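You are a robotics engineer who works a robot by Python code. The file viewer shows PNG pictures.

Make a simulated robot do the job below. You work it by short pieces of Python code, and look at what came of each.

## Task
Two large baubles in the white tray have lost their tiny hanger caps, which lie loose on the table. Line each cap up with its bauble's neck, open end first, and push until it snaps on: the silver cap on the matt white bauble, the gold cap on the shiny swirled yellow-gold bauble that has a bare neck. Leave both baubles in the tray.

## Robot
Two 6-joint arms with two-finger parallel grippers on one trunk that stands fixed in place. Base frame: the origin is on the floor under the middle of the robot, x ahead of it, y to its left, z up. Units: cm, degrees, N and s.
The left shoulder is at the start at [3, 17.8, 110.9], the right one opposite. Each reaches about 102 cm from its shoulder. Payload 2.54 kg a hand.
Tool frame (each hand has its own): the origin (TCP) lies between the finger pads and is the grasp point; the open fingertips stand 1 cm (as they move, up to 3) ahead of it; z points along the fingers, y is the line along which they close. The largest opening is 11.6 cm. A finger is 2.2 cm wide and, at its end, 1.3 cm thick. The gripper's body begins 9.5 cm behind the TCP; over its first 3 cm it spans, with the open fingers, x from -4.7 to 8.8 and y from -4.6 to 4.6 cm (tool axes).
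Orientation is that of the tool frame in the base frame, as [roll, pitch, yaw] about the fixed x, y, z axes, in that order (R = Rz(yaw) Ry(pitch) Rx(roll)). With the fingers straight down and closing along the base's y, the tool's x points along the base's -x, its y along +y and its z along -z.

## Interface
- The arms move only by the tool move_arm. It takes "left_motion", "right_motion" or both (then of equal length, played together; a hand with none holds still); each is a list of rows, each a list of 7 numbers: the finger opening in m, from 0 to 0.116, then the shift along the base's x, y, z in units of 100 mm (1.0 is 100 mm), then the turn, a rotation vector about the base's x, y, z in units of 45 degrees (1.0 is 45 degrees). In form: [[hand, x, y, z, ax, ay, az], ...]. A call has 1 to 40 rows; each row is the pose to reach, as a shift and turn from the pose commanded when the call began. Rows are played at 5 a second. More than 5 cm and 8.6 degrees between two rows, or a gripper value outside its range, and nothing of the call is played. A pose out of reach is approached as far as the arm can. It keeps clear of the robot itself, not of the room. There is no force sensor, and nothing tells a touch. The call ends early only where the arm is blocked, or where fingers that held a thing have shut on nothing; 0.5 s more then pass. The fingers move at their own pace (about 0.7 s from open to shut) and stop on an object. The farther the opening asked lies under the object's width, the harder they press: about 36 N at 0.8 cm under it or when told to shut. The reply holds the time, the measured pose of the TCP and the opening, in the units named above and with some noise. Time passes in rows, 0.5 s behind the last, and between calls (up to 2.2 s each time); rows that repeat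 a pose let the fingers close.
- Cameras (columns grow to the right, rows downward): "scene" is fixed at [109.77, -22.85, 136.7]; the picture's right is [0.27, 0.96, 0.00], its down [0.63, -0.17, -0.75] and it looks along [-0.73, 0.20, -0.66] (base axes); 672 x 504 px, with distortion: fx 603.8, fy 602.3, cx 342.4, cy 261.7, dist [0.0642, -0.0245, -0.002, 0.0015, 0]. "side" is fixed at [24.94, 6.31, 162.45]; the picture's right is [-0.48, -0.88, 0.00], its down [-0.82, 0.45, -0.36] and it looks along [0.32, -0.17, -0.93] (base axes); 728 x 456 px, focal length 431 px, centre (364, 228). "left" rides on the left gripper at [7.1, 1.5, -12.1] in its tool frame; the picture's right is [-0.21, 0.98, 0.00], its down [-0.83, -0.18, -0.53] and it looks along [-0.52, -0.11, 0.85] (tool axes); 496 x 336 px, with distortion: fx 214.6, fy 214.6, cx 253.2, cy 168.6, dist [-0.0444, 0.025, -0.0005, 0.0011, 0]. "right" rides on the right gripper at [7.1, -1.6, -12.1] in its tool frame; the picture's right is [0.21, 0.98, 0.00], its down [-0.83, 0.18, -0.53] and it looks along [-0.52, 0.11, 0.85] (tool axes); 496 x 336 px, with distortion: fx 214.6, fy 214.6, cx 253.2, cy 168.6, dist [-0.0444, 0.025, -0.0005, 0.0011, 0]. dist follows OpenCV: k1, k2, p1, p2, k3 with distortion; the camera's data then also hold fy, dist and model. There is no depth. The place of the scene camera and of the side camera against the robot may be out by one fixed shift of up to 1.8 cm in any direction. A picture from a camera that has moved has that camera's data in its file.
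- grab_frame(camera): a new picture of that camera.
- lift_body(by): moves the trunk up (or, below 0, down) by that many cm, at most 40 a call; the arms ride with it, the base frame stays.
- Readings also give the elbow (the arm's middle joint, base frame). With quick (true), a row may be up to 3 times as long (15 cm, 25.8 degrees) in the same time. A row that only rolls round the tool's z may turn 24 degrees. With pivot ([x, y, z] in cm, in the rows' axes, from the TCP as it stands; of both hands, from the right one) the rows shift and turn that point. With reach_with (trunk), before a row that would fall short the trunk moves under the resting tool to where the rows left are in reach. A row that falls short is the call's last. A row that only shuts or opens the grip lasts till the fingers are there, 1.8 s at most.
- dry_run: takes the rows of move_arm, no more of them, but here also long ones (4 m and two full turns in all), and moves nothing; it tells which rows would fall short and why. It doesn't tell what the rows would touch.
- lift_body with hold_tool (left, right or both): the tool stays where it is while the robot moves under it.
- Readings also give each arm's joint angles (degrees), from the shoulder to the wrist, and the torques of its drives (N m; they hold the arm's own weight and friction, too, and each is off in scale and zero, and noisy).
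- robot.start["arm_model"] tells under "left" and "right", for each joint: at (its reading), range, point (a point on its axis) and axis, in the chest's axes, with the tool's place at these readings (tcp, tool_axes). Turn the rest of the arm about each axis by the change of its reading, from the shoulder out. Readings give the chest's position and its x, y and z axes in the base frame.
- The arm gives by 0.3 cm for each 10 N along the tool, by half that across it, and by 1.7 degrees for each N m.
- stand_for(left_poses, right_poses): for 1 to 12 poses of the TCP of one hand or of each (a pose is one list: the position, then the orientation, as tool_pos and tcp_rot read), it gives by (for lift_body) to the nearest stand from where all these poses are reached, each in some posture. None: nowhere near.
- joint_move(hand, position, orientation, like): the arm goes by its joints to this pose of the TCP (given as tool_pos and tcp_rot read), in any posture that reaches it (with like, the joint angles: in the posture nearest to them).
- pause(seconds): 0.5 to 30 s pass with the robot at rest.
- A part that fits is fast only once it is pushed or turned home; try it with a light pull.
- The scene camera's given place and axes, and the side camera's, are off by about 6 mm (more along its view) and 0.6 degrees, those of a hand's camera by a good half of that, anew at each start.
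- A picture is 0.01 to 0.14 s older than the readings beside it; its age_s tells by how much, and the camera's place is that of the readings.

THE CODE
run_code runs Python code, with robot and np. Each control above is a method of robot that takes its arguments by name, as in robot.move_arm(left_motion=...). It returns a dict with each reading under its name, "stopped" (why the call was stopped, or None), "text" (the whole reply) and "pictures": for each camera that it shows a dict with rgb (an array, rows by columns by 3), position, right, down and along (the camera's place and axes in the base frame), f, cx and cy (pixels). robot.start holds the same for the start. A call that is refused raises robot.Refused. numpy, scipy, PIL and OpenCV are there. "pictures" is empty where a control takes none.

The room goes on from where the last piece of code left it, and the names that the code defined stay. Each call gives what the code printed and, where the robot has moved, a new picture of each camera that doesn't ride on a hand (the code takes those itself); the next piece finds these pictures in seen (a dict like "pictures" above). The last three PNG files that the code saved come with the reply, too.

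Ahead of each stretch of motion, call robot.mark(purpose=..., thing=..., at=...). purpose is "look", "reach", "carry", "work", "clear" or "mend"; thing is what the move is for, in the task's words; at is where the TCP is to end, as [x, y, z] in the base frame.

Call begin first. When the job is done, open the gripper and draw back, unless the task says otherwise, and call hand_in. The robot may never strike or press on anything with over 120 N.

Request:
begin()

```text
The code runs in /workdir/runs/start0.
clock: 0.0
left_tool_pos: [53.0, 18.28, 102.92]
left_tcp_rot: [179.9, 0.0, 180.0]
left_width: 11.59
left_joint angles: [0.6, 19.0, 0.0, 120.5, -0.1, 89.8, -0.5]
left_joint torques: [-1.24, -18.47, 0.64, -12.6, 0.01, 0.08, 0.18]
left_elbow: [14.49, 17.97, 144.39]
right_tool_pos: [54.35, -28.86, 105.31]
right_tcp_rot: [-180.0, 0.0, 179.9]
right_width: 11.58
right_joint angles: [12.1, 20.9, 0.0, 114.8, 0.0, 89.9, -12.1]
right_joint torques: [-0.43, -20.16, 0.96, -9.44, 0.3, 0.27, 0.18]
right_elbow: [15.43, -20.56, 143.85]
trunk travel left (down, up): [-15.7, 38.3]
chest position: [0.28, -0.06, 110.74]
chest axes: [[1.0, -0.0002, -0.0028], [0.0002, 1.0, 0.0003], [0.0028, -0.0003, 1.0]]
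at 0 s; pictures: scene, side
```

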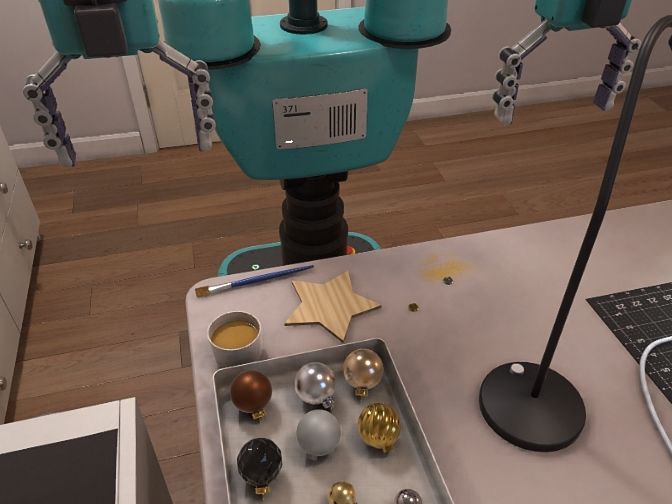

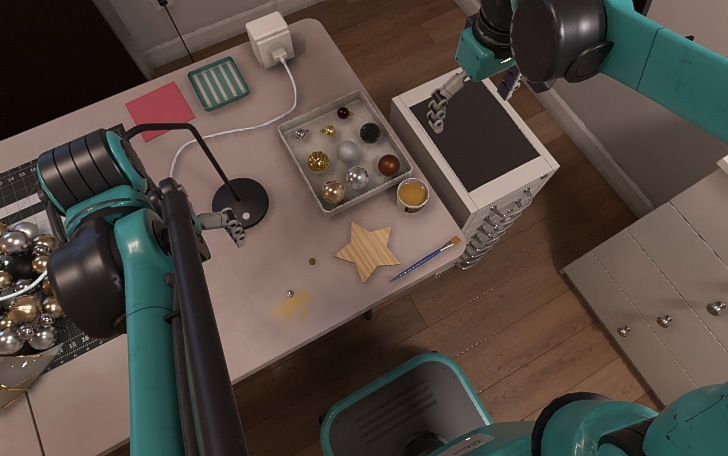

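```python
from PIL import Image
import cv2
print(robot.start.keys())
print(robot.start['text'])
print(robot.start['arm_model'])
P={}
for c in ['scene','side','left','right']:
    r=robot.grab_frame(camera=c)
    P[c]=r['pictures'][c]
    print(c,{k:v for k,v in P[c].items() if k!='rgb'})
def crop(p,box,s,name):
    im=Image.fromarray(p['rgb'] if isinstance(p,dict) else p).crop(box)
    im=im.resize((int(im.width*s),int(im.height*s)),Image.BICUBIC); im.save(name)
crop(P['scene'],(200,250,480,504),4,'a.png')
crop(P['side'],(260,80,460,310),5,'b.png')
Image.fromarray(np.vstack([P['left']['rgb'],P['right']['rgb']])).resize((992,1344),Image.BICUBIC).save('c.png')
```

```text
dict_keys(['stopped', 'text', 'clock', 'left_tool_pos', 'left_tcp_rot', 'left_width', 'left_joint angles', 'left_joint torques', 'left_elbow', 'right_tool_pos', 'right_tcp_rot', 'right_width', 'right_joint angles', 'right_joint torques', 'right_elbow', 'trunk travel left (down, up)', 'chest position', 'chest axes', 'pictures', 'arm_model'])
clock: 0.0
left_tool_pos: [53.0, 18.28, 102.92]
left_tcp_rot: [179.9, 0.0, 180.0]
left_width: 11.59
left_joint angles: [0.6, 19.0, 0.0, 120.5, -0.1, 89.8, -0.5]
left_joint torques: [-1.24, -18.47, 0.64, -12.6, 0.01, 0.08, 0.18]
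left_elbow: [14.49, 17.97, 144.39]
right_tool_pos: [54.35, -28.86, 105.31]
right_tcp_rot: [-180.0, 0.0, 179.9]
right_width: 11.58
right_joint angles: [12.1, 20.9, 0.0, 114.8, 0.0, 89.9, -12.1]
right_joint torques: [-0.43, -20.16, 0.96, -9.44, 0.3, 0.27, 0.18]
right_elbow: [15.43, -20.56, 143.85]
trunk travel left (down, up): [-15.7, 38.3]
chest position: [0.28, -0.06, 110.74]
chest axes: [[1.0, -0.0002, -0.0028], [0.0002, 1.0, 0.0003], [0.0028, -0.0003, 1.0]]
{'left': {'at': [0.56, 18.97, 0.0, 120.53, -0.11, 89.81, -0.52], 'range': [[-129.0, 129.0], [-52.0, 84.0], [0.0, 0.0], [28.0, 167.0], [-164.0, 164.0], [-115.0, 115.0], [-172.0, 172.0]], 'point': [[2.73, 17.84, -16.24], [2.68, 17.84, 0.13], [6.1, 17.88, 10.18], [14.08, 17.96, 33.61], [42.24, 18.24, 17.11], [52.24, 18.33, 17.14], [52.28, 18.34, 10.64]], 'axis': [[-0.0028, 0.0003, 1.0], [0.0, 0.0, 0.0], [0.0, 0.0, 0.0], [0.0, 0.0, 0.0], [-1.0, -0.0098, -0.0028], [-0.0098, 1.0, 0.0017], [-0.0062, -0.0017, 1.0]], 'slides': [False, False, False, False, False, False, False], 'tcp': [52.4, 18.38, -7.36], 'tool_axes': [[-1.0, -0.0007, -0.0062], [-0.0007, 1.0, 0.0017], [0.0062, 0.0017, -1.0]]}, 'right': {'at': [12.11, 20.86, 0.0, 114.82, 0.0, 89.88, -12.09], 'range': [[-129.0, 129.0], [-52.0, 84.0], [0.0, 0.0], [28.0, 167.0], [-164.0, 164.0], [-115.0, 115.0], [-172.0, 172.0]], 'point': [[2.73, -17.79, -16.23], [2.68, -17.78, 0.14], [6.35, -18.57, 10.07], [14.9, -20.42, 33.22], [43.9, -26.63, 19.6], [53.68, -28.73, 19.63], [53.71, -28.74, 13.13]], 'axis': [[0.0028, -0.0003, -1.0], [0.0, 0.0, 0.0], [0.0, 0.0, 0.0], [0.0, 0.0, 0.0], [0.9778, -0.2098, 0.0028], [0.2098, 0.9778, 0.0003], [0.0049, -0.0007, -1.0]], 'slides': [False, False, False, False, False, False, False], 'tcp': [53.8, -28.75, -4.87], 'tool_axes': [[-1.0, 0.0003,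 -0.0049], [0.0003, 1.0, -0.0007], [0.0049, -0.0007, -1.0]]}}
scene {'position': array([109.77, -22.85, 136.7 ]), 'right': array([0.266, 0.964, 0.   ]), 'down': array([ 0.6327, -0.1746, -0.7544]), 'along': array([-0.7272,  0.2007, -0.6564]), 'f': 603.8, 'cx': 342.4, 'cy': 261.7, 'fy': 602.3, 'dist': array([ 0.0642, -0.0245, -0.002 ,  0.0015,  0.    ]), 'model': 'radial', 'age_s': 0.027}
side {'position': array([ 24.94,   6.31, 162.45]), 'right': array([-0.4792, -0.8777,  0.    ]), 'down': array([-0.8184,  0.4468, -0.3614]), 'along': array([ 0.3172, -0.1732, -0.9324]), 'f': 430.9, 'cx': 364.0, 'cy': 228.0, 'age_s': 0.021}
left {'position': array([ 45.87,  19.77, 114.9 ]), 'right': array([0.2126, 0.9771, 0.0015]), 'down': array([ 0.8262, -0.1806,  0.5337]), 'along': array([ 0.5217, -0.1122, -0.8457]), 'f': 214.6, 'cx': 253.2, 'cy': 168.6, 'fy': 214.6, 'dist': array([-0.0444,  0.025 , -0.0005,  0.0011,  0.    ]), 'model': 'radial', 'age_s': 0.046}
right {'position': array([ 47.37, -30.37, 117.45]), 'right': array([-2.157e-01,  9.765e-01,  4.000e-04]), 'down': array([0.8269, 0.1824, 0.532 ]), 'along': array([ 0.5193,  0.1151, -0.8468]), 'f': 214.6, 'cx': 253.2, 'cy': 168.6, 'fy': 214.6, 'dist': array([-0.0444,  0.025 , -0.0005,  0.0011,  0.    ]), 'model': 'radial', 'age_s': 0.037}
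at 0 s; pictures: a.png, b.png, c.png
```

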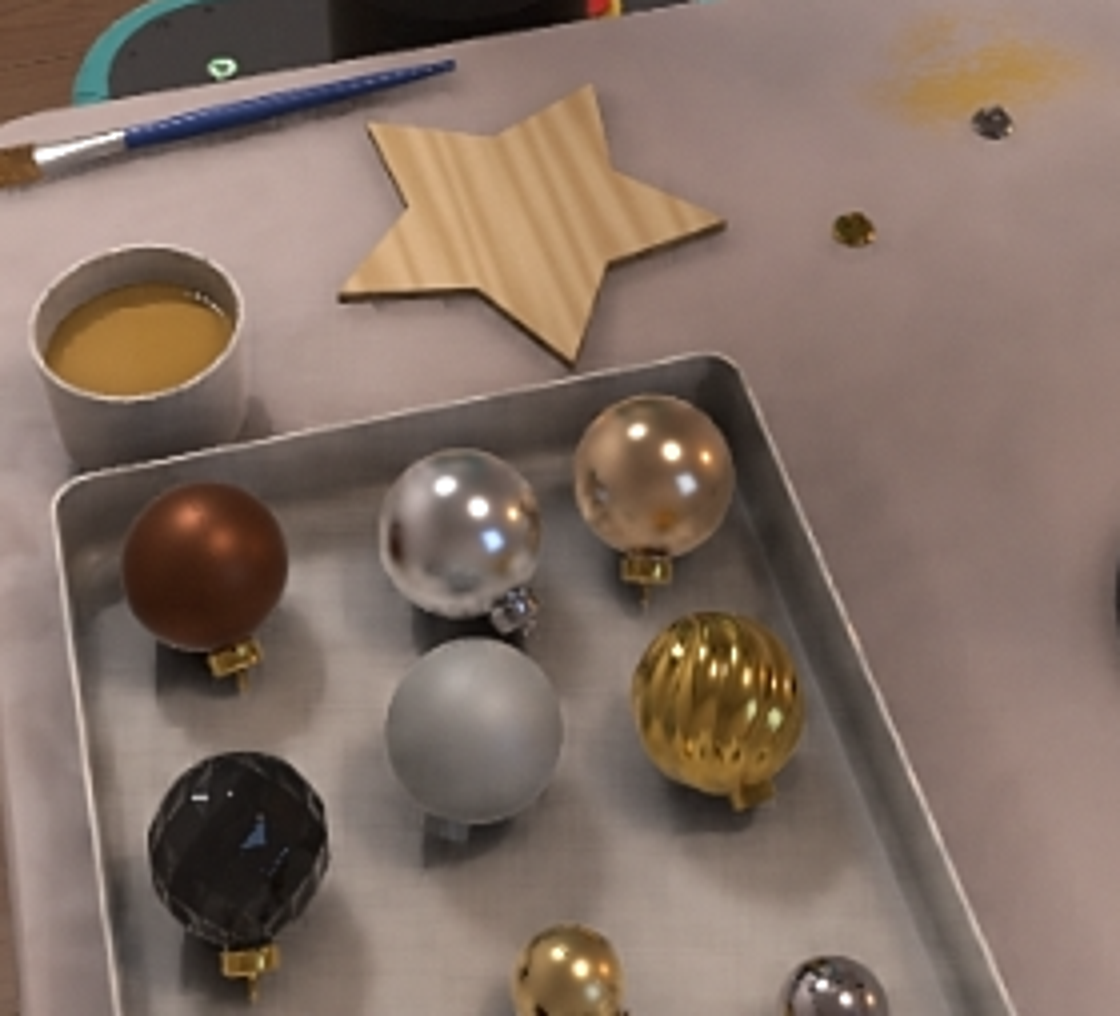

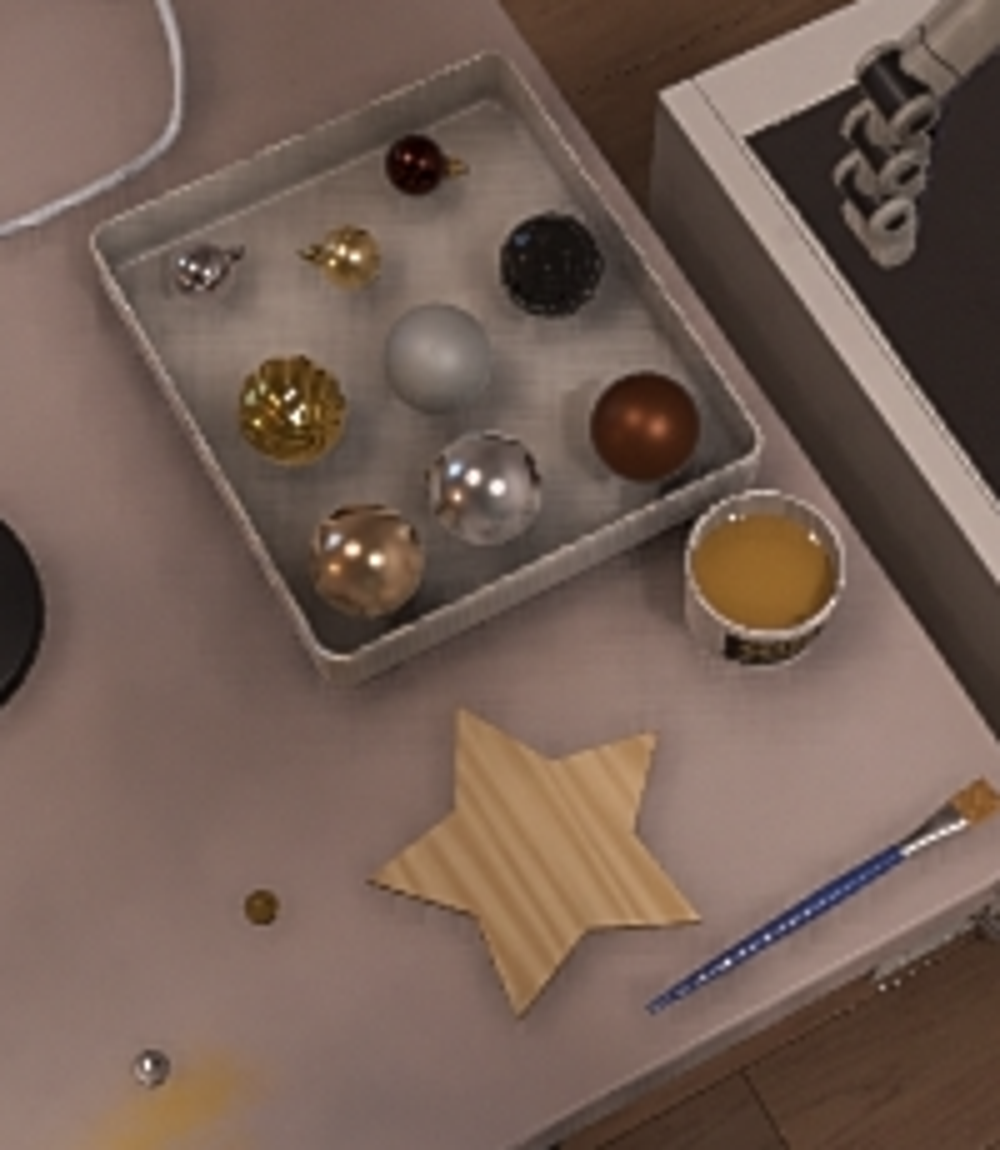

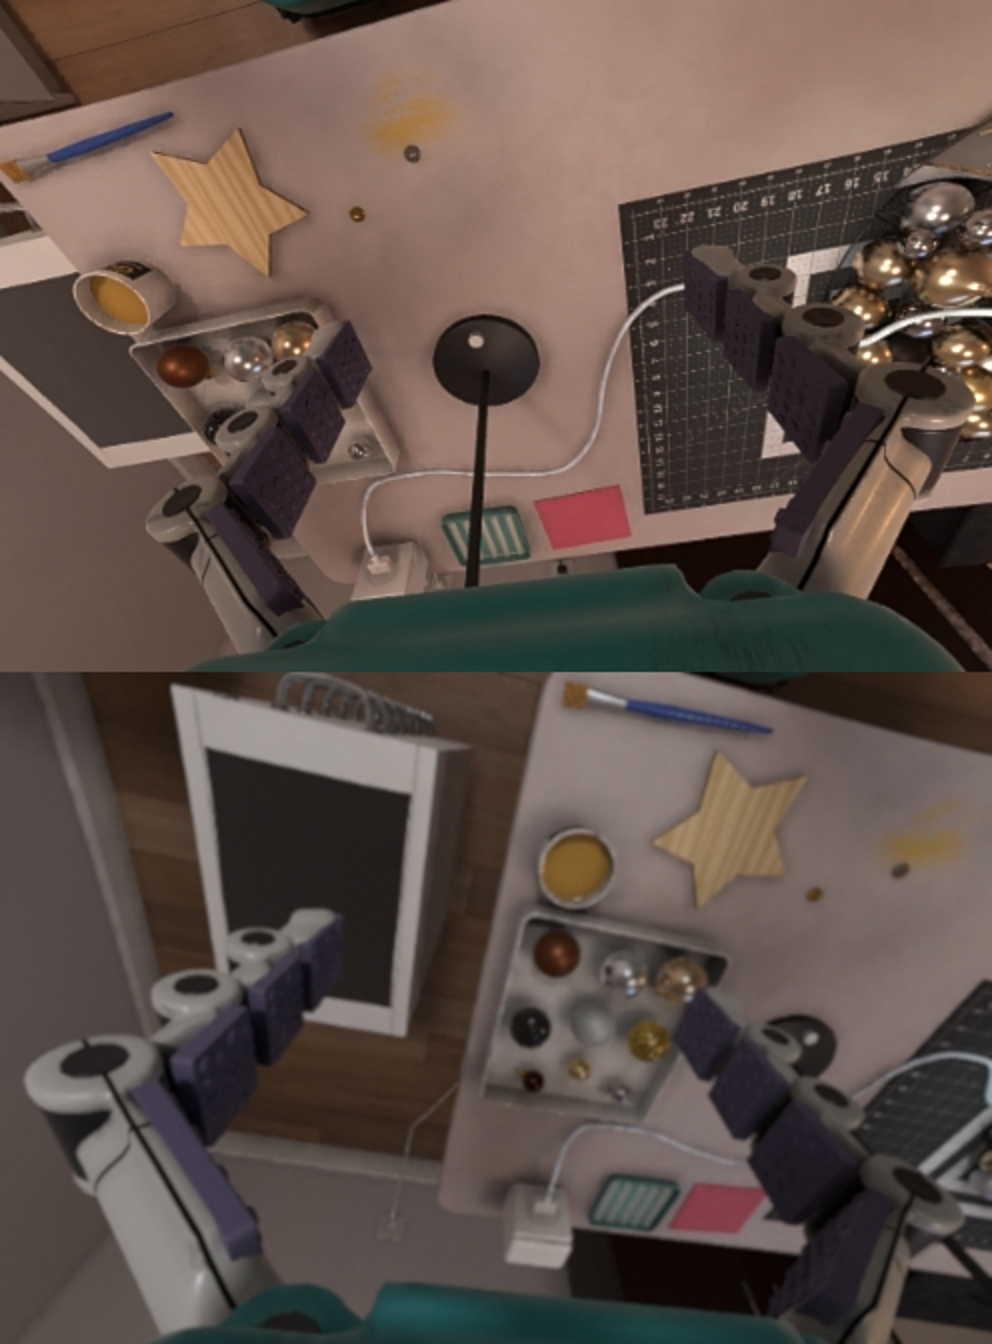

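```python
from scipy.spatial.transform import Rotation as Rot
from scipy.optimize import least_squares
def avg(c,n=6):
    ps=[robot.grab_frame(camera=c)['pictures'][c] for _ in range(n)]
    p=dict(ps[-1]); p['rgb']=np.clip(np.mean([q['rgb'].astype(float) for q in ps],0)+.5,0,255).astype(np.uint8)
    for k in ['position','right','down','along']:
        p[k]=np.mean([q[k] for q in ps],0)
    return p
def K(p): return np.array([[p['f'],0,p['cx']],[0,p.get('fy',p['f']),p['cy']],[0,0,1.]])
def D(p): return np.array(p.get('dist',np.zeros(5)),float)
def Rc(p):
    R=np.array([p['right'],p['down'],p['along']],float)
    u,s,vt=np.linalg.svd(R); return u@vt
def ray(p,uv):
    n=cv2.undistortPoints(np.array([[uv]],float),K(p),D(p))[0,0]
    d=Rc(p).T@np.array([n[0],n[1],1]); return np.array(p['position'],float),d/np.linalg.norm(d)
def proj(p,X):
    X=np.atleast_2d(np.array(X,float)); Xc=(X-p['position'])@Rc(p).T
    return cv2.projectPoints(Xc,np.zeros(3),np.zeros(3),K(p),D(p))[0][:,0]
def tri(obs):
    A=np.zeros((3,3));b=np.zeros(3)
    rs=[ray(p,uv) for p,uv in obs]
    for o,d in rs:
        M=np.eye(3)-np.outer(d,d);A+=M;b+=M@o
    X=np.linalg.solve(A,b)
    return X,[round(float(np.linalg.norm(np.cross(X-o,d))),2) for o,d in rs]
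def onz(p,uv,z):
    o,d=ray(p,uv); return o+d*(z-o[2])/d[2]
np.set_printoptions(precision=2,suppress=True)
P0={c:avg(c,8) for c in ['scene','side','left','right']}
print(robot.grab_frame(camera='left')['text'])
sc=lambda x,y:(200+x/4-.5,250+y/4-.5)
sd=lambda x,y:(260+x/5-.5,80+y/5-.5)
lf=lambda x,y:(x/2-.5,y/2-.5)
rt=lambda x,y:(x/2-.5,(y-672)/2-.5)
F={'gold cap':dict(scene=sc(854,229),side=sd(261,907),left=lf(357.5,214),right=rt(814,895)),
'silver cap':dict(scene=sc(993,122),side=sd(151,1067),left=lf(412,154),right=rt(900,871)),
'white':dict(scene=sc(474,730),side=sd(437,357),right=rt(592,1022)),
'gold':dict(scene=sc(718,703),side=sd(292,410),right=rt(649,1040)),
'brown':dict(scene=sc(205,567),side=sd(645,426),left=lf(183,366),right=rt(556,953)),
'silver':dict(scene=sc(461,533),side=sd(484,488),left=lf(247,359),right=rt(623,972)),
'champ':dict(scene=sc(654,476),side=sd(367,560),right=rt(681,980)),
'black':dict(scene=sc(238,849),side=sd(551,264),right=rt(530,1027)),
'sgold':dict(side=sd(350,257),scene=sc(569,981),right=rt(580,1069)),
'star1':dict(scene=sc(725,222),side=sd(370,880),left=lf(307,212),right=rt(783,874)),
'star2':dict(scene=sc(572,360),side=sd(461,708),left=lf(268,276),right=rt(699,906)),
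'star3':dict(scene=sc(339,294),side=sd(656,733),left=lf(181,244),right=rt(654,845)),
'star4':dict(scene=sc(368,123),side=sd(700,917),left=lf(152,152),right=rt(720,752)),
'star5':dict(scene=sc(592,85),side=sd(520,1015),left=lf(238,129),right=rt(807,775)),
'btip':dict(scene=sc(455,65),side=sd(648,1010),left=lf(172,116),right=rt(772,731)),
'button':dict(scene=(516.5,368.5),side=(245.5,214.5),left=lf(475,341),right=rt(811,1039)),
}
for k,v in F.items():
    X,e=tri([(P0[c],uv) for c,uv in v.items()])
    X2,e2=tri([(P0[c],uv) for c,uv in v.items() if c in('scene','side')])
    s=''
    if 'left' in v and 'right' in v: s=tri([(P0[c],uv) for c,uv in v.items() if c in('left','right')])
    print(k,X,e,'| fixed',X2,e2,'| hands',s)
crop(P0['scene'],(395,265,465,320),14,'a.png')
crop(P0['scene'],(280,385,420,475),8,'b.png')
crop(P0['left'],(165,65,220,120),16,'c.png')
```

```text
taken
gold cap [53.61  3.31 74.63] [0.27, 0.05, 0.57, 0.35] | fixed [53.47  3.27 74.83] [0.07, 0.07] | hands (array([53.79,  3.4 , 74.27]), [0.42, 0.42])
silver cap [49.64 10.25 74.68] [0.21, 0.14, 0.57, 0.39] | fixed [49.48 10.3  74.8 ] [0.06, 0.06] | hands (array([49.78, 10.23, 74.43]), [0.46, 0.46])
white [ 71.75 -15.16  77.5 ] [0.09, 0.41, 0.36] | fixed [ 71.94 -15.1   77.88] [0.14, 0.14] | hands 
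gold [72.61 -8.12 77.47] [0.17, 0.27, 0.24] | fixed [72.76 -8.18 77.63] [0.16, 0.16] | hands 
brown [ 64.5  -21.44  77.4 ] [0.44, 0.19, 0.71, 0.34] | fixed [ 64.38 -21.54  77.87] [0.08, 0.08] | hands (array([ 64.84, -21.38,  76.74]), [0.38, 0.38])
silver [ 65.2  -13.8   77.29] [0.4, 0.16, 0.61, 0.45] | fixed [ 65.12 -13.85  77.74] [0.14, 0.14] | hands (array([ 65.47, -13.76,  76.72]), [0.42, 0.42])
champ [64.41 -7.67 77.49] [0.05, 0.2, 0.18] | fixed [64.51 -7.65 77.67] [0.07, 0.07] | hands 
black [ 73.66 -22.02  77.67] [0.15, 0.27, 0.23] | fixed [ 73.8  -22.03  77.89] [0.15, 0.15] | hands 
sgold [ 79.08 -14.29  76.66] [0.27, 0.17, 0.23] | fixed [ 79.2  -14.33  76.86] [0.17, 0.17] | hands 
star1 [52.35 -1.2  74.93] [0.28, 0.06, 0.56, 0.33] | fixed [52.23 -1.25 75.19] [0.02, 0.02] | hands (array([52.52, -1.13, 74.54]), [0.39, 0.39])
star2 [57.35 -8.15 75.07] [0.31, 0.18, 0.72, 0.43] | fixed [57.26 -8.31 75.36] [0.03, 0.03] | hands (array([57.52, -7.94, 74.68]), [0.51, 0.51])
star3 [ 52.44 -15.07  75.07] [0.46, 0.24, 0.72, 0.08] | fixed [ 52.17 -15.24  75.33] [0.07, 0.07] | hands (array([ 52.73, -14.86,  74.6 ]), [0.31, 0.31])
star4 [ 44.25 -12.46  75.13] [0.44, 0.26, 0.89, 0.3] | fixed [ 44.05 -12.6   75.53] [0.01, 0.01] | hands (array([ 44.44, -12.27,  74.6 ]), [0.53, 0.53])
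star5 [44.22 -3.91 75.  ] [0.38, 0.18, 0.83, 0.42] | fixed [44.03 -3.95 75.36] [0.04, 0.04] | hands (array([44.39, -3.83, 74.52]), [0.57, 0.57])
btip [41.97 -8.73 75.15] [0.45, 0.26, 0.96, 0.42] | fixed [41.65 -8.7  75.47] [0.02, 0.02] | hands (array([42.21, -8.74, 74.68]), [0.65, 0.65])
button [68.83 11.24 76.79] [0.24, 0.25, 0.16, 0.29] | fixed [68.93 11.15 76.88] [0.21, 0.21] | hands (array([68.74, 11.31, 76.79]), [0.21, 0.21])
at 0 s; pictures: a.png, b.png, c.png
```

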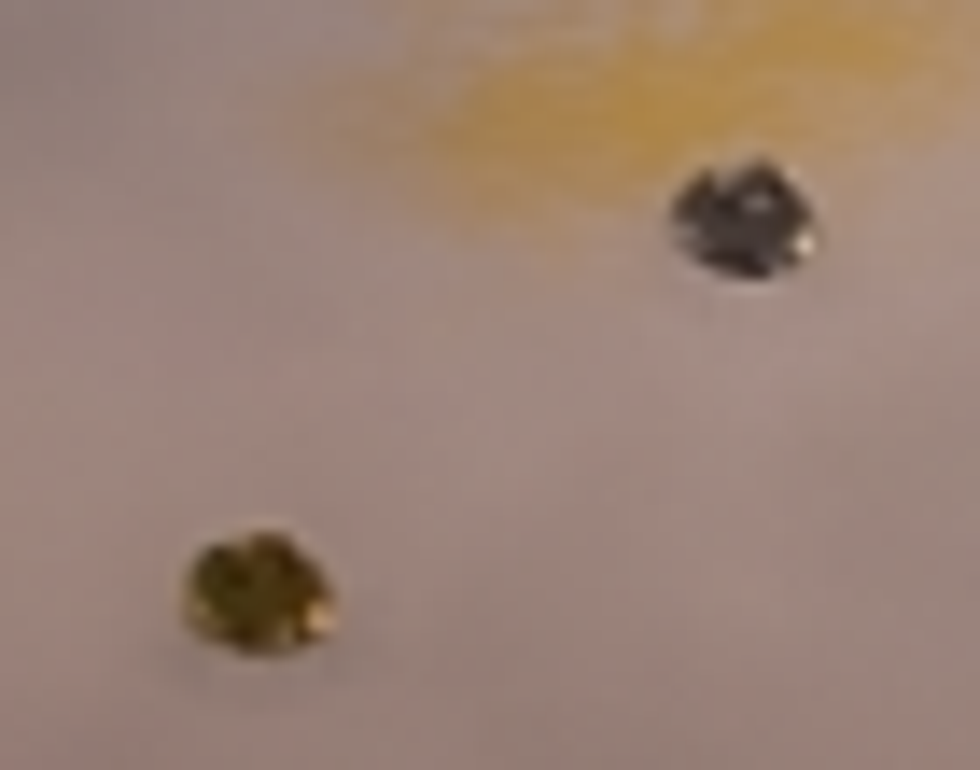

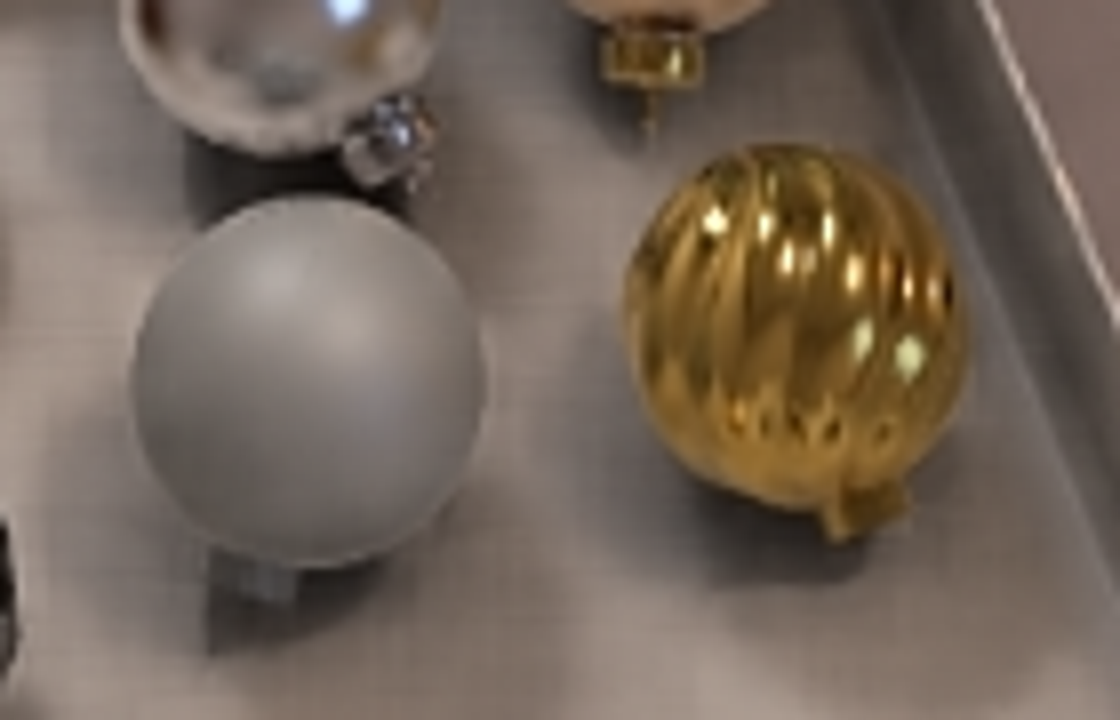

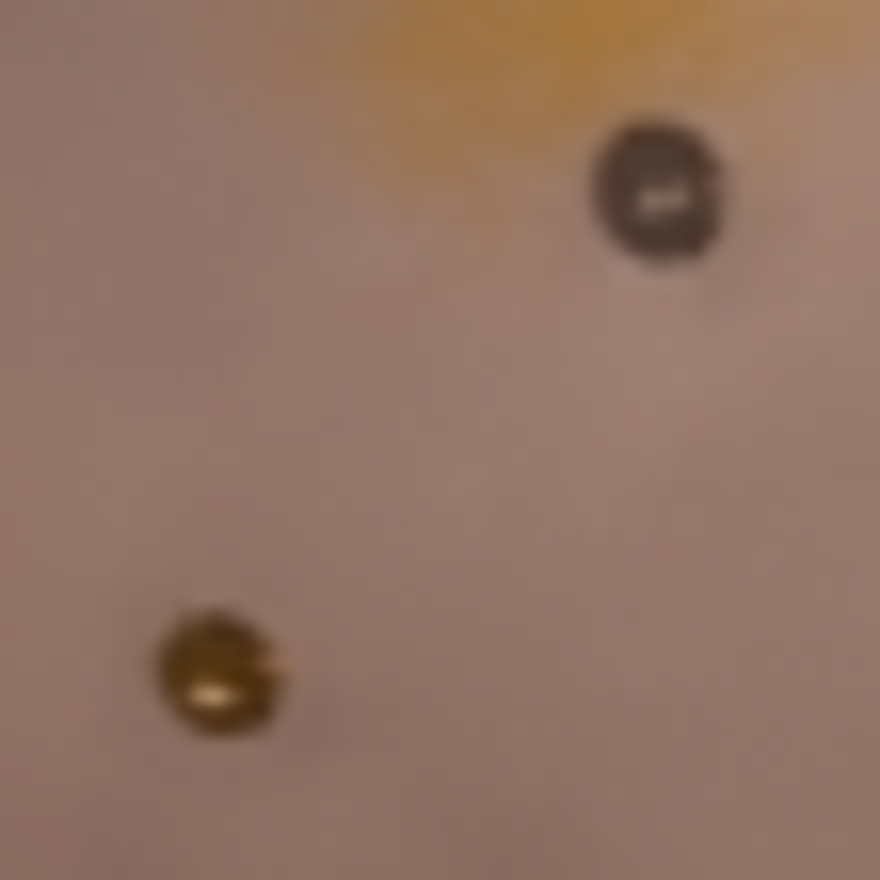

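```python
for k,v in {'lamp bend':dict(scene=(650,33),side=(189,128)),'lamp foot':dict(scene=(535.5,394),side=(239,199)),
 'trayNL':dict(scene=sc(728,358),side=sd(330,655),right=rt(728,957)),'trayNR':dict(scene=sc(60,487),side=sd(759,445),right=rt(524,912))}.items():
    print(k,tri([(P0[c],uv) for c,uv in v.items()]))
for uv in [(330,655),(759,445),(95,238),(492,54),(200,430),(620,230)]:
    print(uv,onz(P0['side'],sd(*uv),78.5))
for uv in [(745,380),(880,690),(1020,1010),(55,520),(115,1010)]:
    print(uv,onz(P0['scene'],sc(*uv),78.5))
crop(P0['side'],(0,80,300,380),3.5,'a.png')
crop(P0['right'],(230,110,380,230),7,'b.png')
crop(P0['side'],(290,110,400,210),10,'c.png')
```

```text
lamp bend (array([ 65.88,  13.04, 116.  ]), [2.98, 2.98])
lamp foot (array([73.05, 11.15, 77.02]), [0.02, 0.02])
trayNL (array([60.82, -4.17, 77.93]), [0.12, 0.32, 0.34])
trayNR (array([ 60.64, -25.51,  78.24]), [0.16, 0.39, 0.43])
(330, 655) [60.91 -4.02 78.5 ]
(759, 445) [ 60.86 -25.2   78.5 ]
(95, 238) [84.74 -3.95 78.5 ]
(492, 54) [ 85.11 -24.88  78.5 ]
(200, 430) [73.37 -3.86 78.5 ]
(620, 230) [ 73.56 -25.35  78.5 ]
(745, 380) [62.2  -4.03 78.5 ]
(880, 690) [74.04 -4.04 78.5 ]
(1020, 1010) [83.66 -4.04 78.5 ]
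(55, 520) [ 61.92 -25.67  78.5 ]
(115, 1010) [ 77.66 -25.85  78.5 ]
at 0 s; pictures: a.png, b.png, c.png
```

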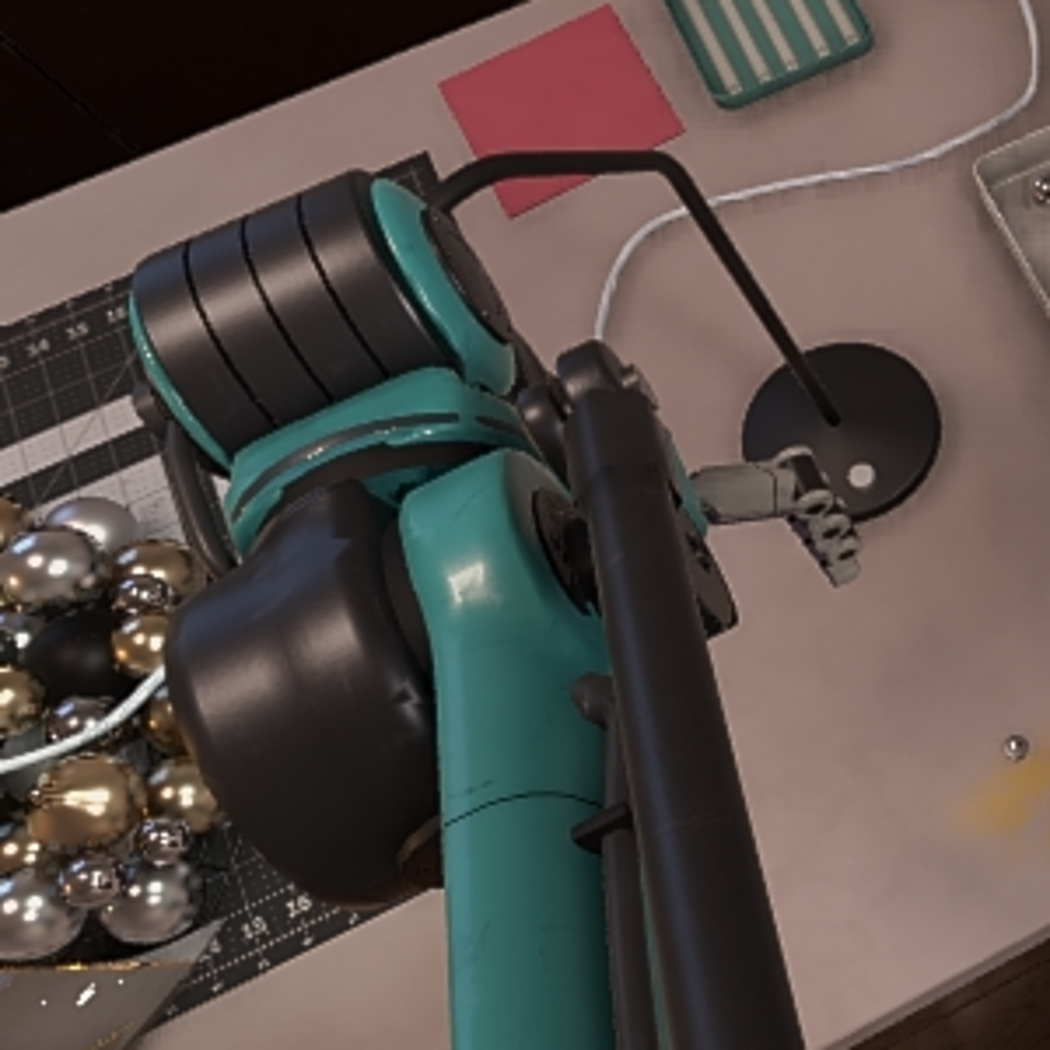

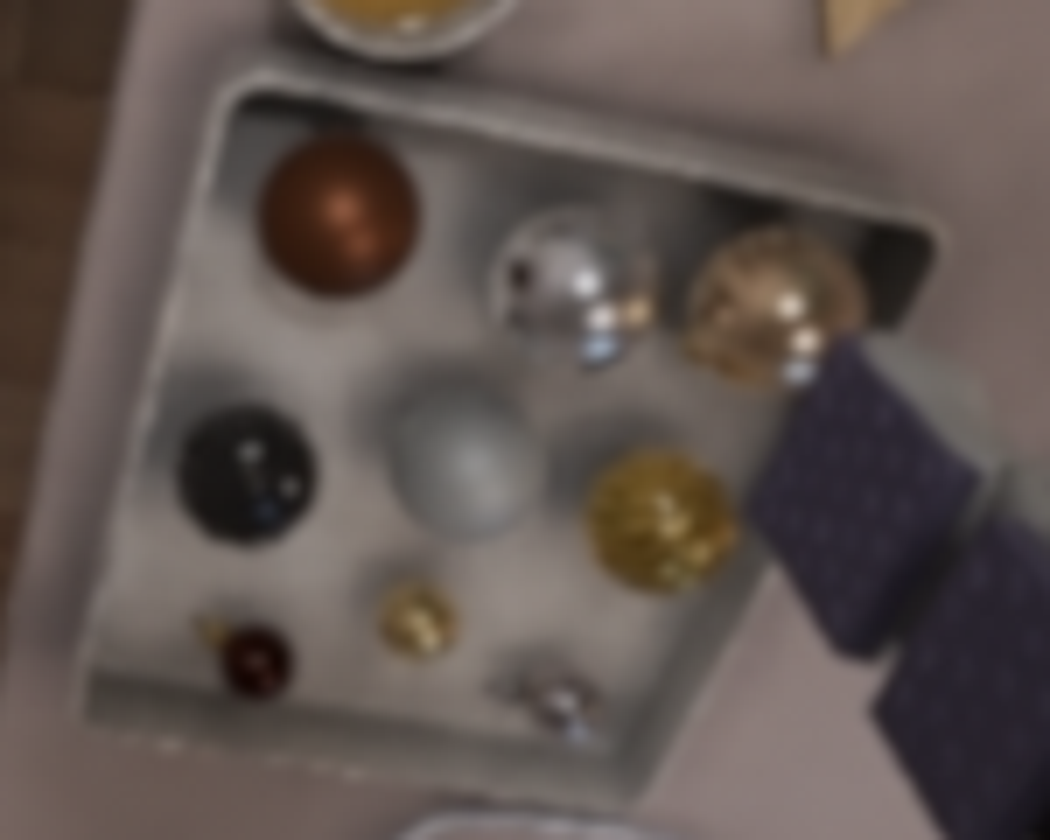

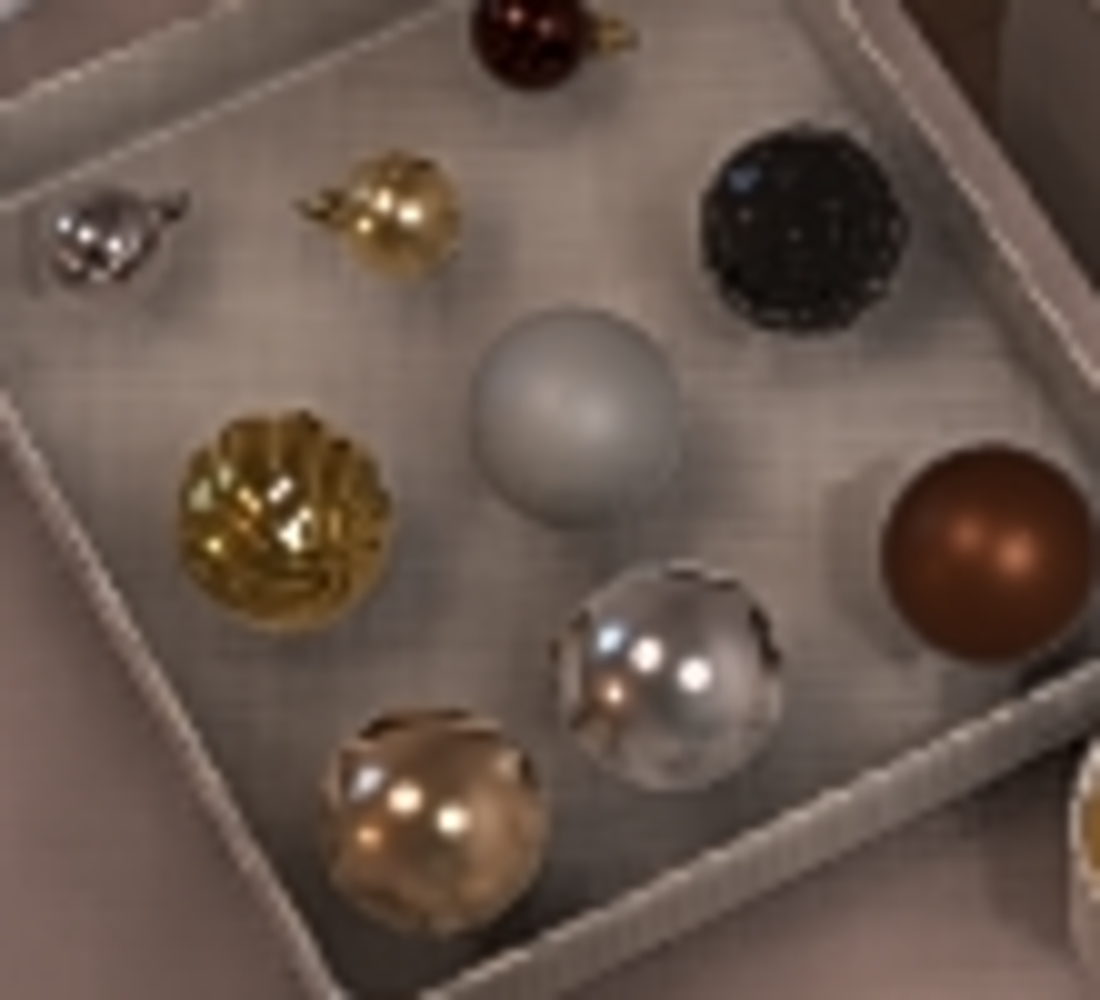

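```python
for z in [90,100,105,110,115]:
    print(z,proj(P0['side'],[73.05,11.15,z]),proj(P0['scene'],[73.05,11.15,z]))
print(onz(P0['side'],(143,126),112),onz(P0['side'],(125,137),112),onz(P0['side'],(143,126),117))
def unit(v): v=np.array(v,float); return v/np.linalg.norm(v)
def dirn(h,e): h,e=np.radians([h,e]); return np.array([np.cos(e)*np.cos(h),np.cos(e)*np.sin(h),np.sin(e)])
def circ(c,n,r,N=60):
    n=unit(n);a=unit(np.cross(n,[0.13,0.21,.97]));b=np.cross(n,a);t=np.linspace(0,2*np.pi,N)
    return np.array(c)+r*(np.outer(np.cos(t),a)+np.outer(np.sin(t),b))
def sil(p,c,r,N=60):
    v=np.array(c)-p['position'];d=np.linalg.norm(v);u=v/d
    return circ(np.array(c)-u*r*r/d,u,r*np.sqrt(1-r*r/d/d),N)
def over(p,box,s,curves,name=None,gain=1.0,gamma=1.0):
    a=p['rgb'][box[1]:box[3],box[0]:box[2]].astype(float)
    a=np.clip(255*(a*gain/255)**gamma,0,255).astype(np.uint8)
    im=cv2.resize(a,None,fx=s,fy=s,interpolation=cv2.INTER_CUBIC)
    cols=[(255,0,0),(0,255,0),(0,160,255),(255,255,0),(255,0,255),(0,255,255)]
    for i,c in enumerate(curves):
        c=np.atleast_2d(c)
        uv=proj(p,c) if c.shape[1]==3 else c
        q=((uv-np.array(box[:2])+.5)*s-.5)
        if len(q)==1: cv2.drawMarker(im,tuple(int(round(x)) for x in q[0]),cols[i%6],cv2.MARKER_CROSS,10,1)
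        else: cv2.polylines(im,[np.round(q*16).astype(np.int32)],False,cols[i%6],1,cv2.LINE_AA,4)
    if name: Image.fromarray(im).save(name)
    return im
def px(box,s,x,y): return (box[0]+(x+.5)/s-.5,box[1]+(y+.5)/s-.5)
B=(280,385,420,475)
p=P0['scene']
cw=onz(p,px(B,8,309,381),77.5); cg=onz(p,px(B,8,797,324),77.5)
def neckdir(p,uv,c,L):
    o,d=ray(p,uv);t=(c-o)@d;q=o+d*t;h=np.linalg.norm(q-c)
    k=np.sqrt(max(L*L-h*h,0)); return [unit(q+d*s*k-c) for s in(-1,1)],h
def he(n): return np.round(np.degrees([np.arctan2(n[1],n[0]),np.arcsin(n[2])]),1)
for c,uv in[(cw,px(B,8,252,597)),(cg,px(B,8,874,529))]:
    ns,h=neckdir(p,uv,c,3.15);print(c,h,[he(n) for n in ns])
cv=[]
for c,n in[(cw,dirn(-28,-38)),(cg,dirn(16,-38))]:
    cv+=[sil(p,c,2.55),circ(c+n*3.15,n,.65),circ(c+n*2.47,n,.65)]
over(p,B,8,cv,'a.png',1.3)
balls={'white':(71.8,-15.1,2.55),'gold':(72.65,-8.12,2.55),'black':(73.7,-22,2.55),'silver':(65.2,-13.8,2.55),'champ':(64.45,-7.67,2.55),'brown':(64.5,-21.45,2.55),'sg':(79.1,-14.3,1.55)}
print(onz(P0['side'],px((290,110),10,103,238),76.6),onz(P0['side'],px((290,110),10,300,207),76),onz(P0['side'],px((290,110),10,187,203),76))
print('caps on others',onz(p,px(B,8,392,140),77),onz(p,px(B,8,652,60),75.7),onz(p,px(B,8,650,135),75))
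```

```text
90 [[220.48 170.04]] [[560.93 318.92]]
100 [[202.06 141.17]] [[586.28 245.83]]
105 [[190.96 123.76]] [[601.53 202.46]]
110 [[178.22 103.79]] [[619.   153.23]]
115 [[163.46  80.65]] [[639.21  96.76]]
[ 70.02  16.51 112.  ] [ 69.48  19.23 112.  ] [ 65.55  15.5  117.  ]
[ 71.67 -15.17  77.5 ] 2.961219180389383 [array([-28.4,  -9.5]), array([-38.1, -48.5])]
[72.61 -8.27 77.5 ] 2.9385802174084654 [array([ 1.9, -7.7]), array([ 16. , -48.2])]
[82.14 -7.85 76.6 ] [ 81.08 -12.4   76.  ] [ 82.46 -10.1   76.  ]
caps on others [ 67.7  -12.95  77.  ] [66.42 -8.51 75.7 ] [67.25 -8.78 75.  ]
at 0 s; pictures: a.png
```

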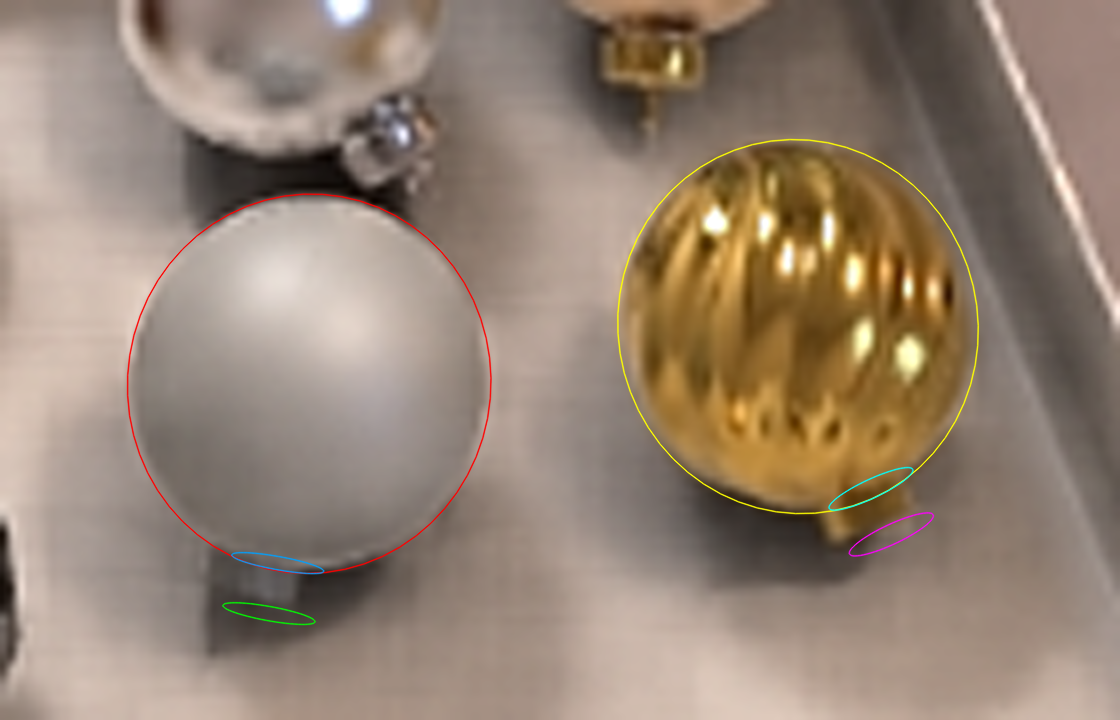

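```python
from scipy.spatial.transform import Slerp
def E(r): return Rot.from_euler('xyz',r,degrees=True)
st=robot.start
cmd={h:[np.array(st[h+'_tool_pos'],float),E([180,0,180]),11.6] for h in('left','right')}
last=st
def gen(h,wps,blend=True):
    # dense pose curve through way points (pos,Rot,width), corners rounded
    W=[cmd[h]]+[[np.array(w[0],float),w[1],w[2]] for w in wps]
    seg=[max(np.linalg.norm(b[0]-a[0])/5,np.degrees((b[1]*a[1].inv()).magnitude())/8.6,1e-3) for a,b in zip(W,W[1:])]
    s=np.r_[0,np.cumsum(seg)];t=np.linspace(0,s[-1],601)
    pos=np.array([np.interp(t,s,[w[0][i] for w in W]) for i in range(3)]).T
    q=Slerp(s,Rot.concatenate([w[1] for w in W]))(np.clip(t,0,s[-1])).as_quat()
    for i in range(1,len(q)):
        if q[i]@q[i-1]<0:q[i]*=-1
    wd=np.interp(t,s,[w[2] for w in W])
    if blend and len(wps)>1:
        k=int(min(0.5*min(seg),1.2)/s[-1]*600)
        if k>1:
            def sm(a):
                e=np.vstack([2*a[0]-a[k:0:-1],a,2*a[-1]-a[-2:-k-2:-1]])
                return np.array([np.convolve(e[:,i],np.ones(2*k+1)/(2*k+1),'valid') for i in range(a.shape[1])]).T
            pos=sm(pos);q=sm(q)
    return pos,q,wd,s[-1]
def ease(n,a=0.25):
    t=np.arange(1,n+1)/n;v=1/(1-a)
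    return np.where(t<a,v*t*t/(2*a),np.where(t>1-a,1-v*(1-t)**2/(2*a),v*(t-a/2)))
def plan(left=None,right=None,n=None,speed=0.85):
    G={h:gen(h,w) for h,w in(('left',left),('right',right)) if w}
    nmin=int(np.ceil(max(g[3] for g in G.values())/0.75/speed))
    n=max(n or 2,nmin); out={}
    for h,(pos,q,wd,_) in G.items():
        rows=[]
        for u in ease(n):
            i=int(round(u*600))
            rows.append([float(np.clip(wd[i]/100,0,.116))]+list((pos[i]-cmd[h][0])/10)+list(np.degrees((Rot.from_quat(q[i])*cmd[h][1].inv()).as_rotvec())/45))
        out[h+'_motion']=[[float(x) for x in r] for r in rows]
    return out
LOG=[]
def show(r):
    print('t',r['clock'],'stopped',r['stopped'],'chest',r['chest position'])
    for h in('left','right'):
        print(h,r[h+'_tool_pos'],r[h+'_tcp_rot'],'w',r[h+'_width'],'| err',np.array(r[h+'_tool_pos'])-cmd[h][0],np.degrees((E(r[h+'_tcp_rot'])*cmd[h][1].inv()).as_rotvec()))
        print('   q',r[h+'_joint angles'],'tau',r[h+'_joint torques'])
def go(left=None,right=None,n=None,speed=0.85):
    global last
    m=plan(left,right,n,speed)
    r=robot.move_arm(**m);last=r
    for h,w in(('left',left),('right',right)):
        if w: cmd[h]=[np.array(w[-1][0],float),w[-1][1],w[-1][2]]
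    LOG.append((r,{h:list(cmd[h]) for h in cmd}))
    show(r)
    if r['stopped']: print(r['text'])
    return r
def grip(**kw):
    global last
    r=robot.move_arm(**{h+'_motion':[[w/100,0,0,0,0,0,0]] for h,w in kw.items()});last=r
    for h,w in kw.items(): cmd[h][2]=w
    LOG.append((r,{h:list(cmd[h]) for h in cmd}))
    show(r); return r
S={}
def snap(name,cams=('scene','side','left','right'),n=8):
    S[name]={c:avg(c,n) for c in cams};S[name]['cmd']={h:list(cmd[h]) for h in cmd};S[name]['r']=last
    return S[name]
S['0']=dict(P0,cmd={h:list(cmd[h]) for h in cmd},r=st)
RL=E([180,0,160]);RW=E([180,0,137])
L=[([49.65,10.25,83],RL,3.2)];R_=[([71.75,-15.15,86.5],RW,6.6)]
d=robot.dry_run(**plan(L,R_));print(d['text'])
```

```text
every row is in reach
at 0 s; pictures: scene, side
```

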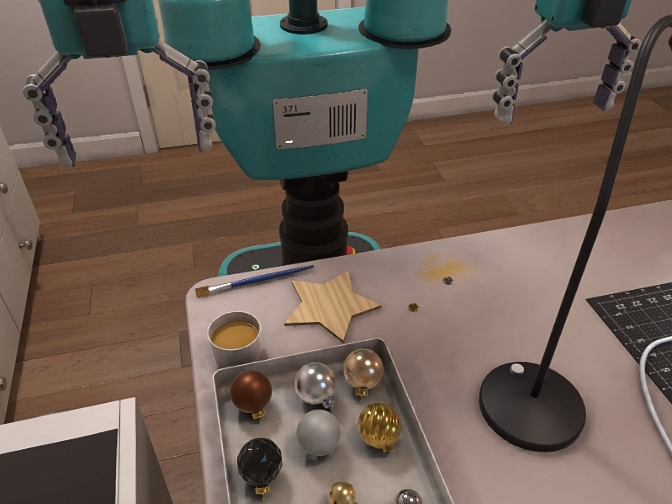

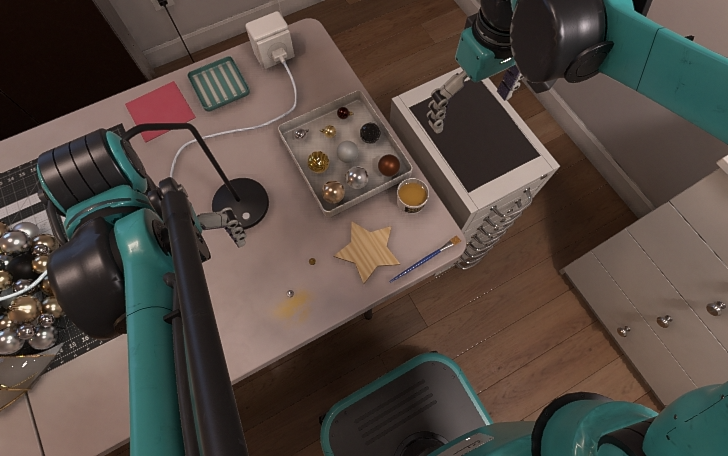

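```python
robot.mark(purpose='reach',thing='silver cap (left hand) and matt white bauble (right hand)',at=[49.65,10.25,77.4])
go(L,R_)
s=snap('1')
over(s['left'],(0,0,496,336),2.5,[],'a.png',1.2);over(s['right'],(0,0,496,336),2.5,[],'b.png',1.3)
over(s['scene'],(240,180,500,470),4,[],'c.png');
```

```text
t 3.5 stopped None chest [0.4, -0.07, 110.84]
left [49.48, 10.31, 83.33] [179.7, 0.1, 160.3] w 3.09 | err [-0.17  0.06  0.33] [ 0.25 -0.2   0.3 ]
   q [-9.3, 40.5, 0.0, 155.1, -0.3, 89.6, -10.5] tau [-0.91, -20.92, 0.45, -7.98, -0.04, 0.07, 0.16]
right [71.55, -14.99, 86.7] [-180.0, -0.1, 136.9] w 6.69 | err [-0.2   0.16  0.2 ] [ 0.07  0.07 -0.1 ]
   q [-2.4, 59.9, 0.0, 121.4, -0.1, 89.9, 45.5] tau [-1.1, -30.13, 1.11, -8.62, 0.38, 0.24, 0.14]
at 4 s; pictures: scene, side, a.png, b.png, c.png
```

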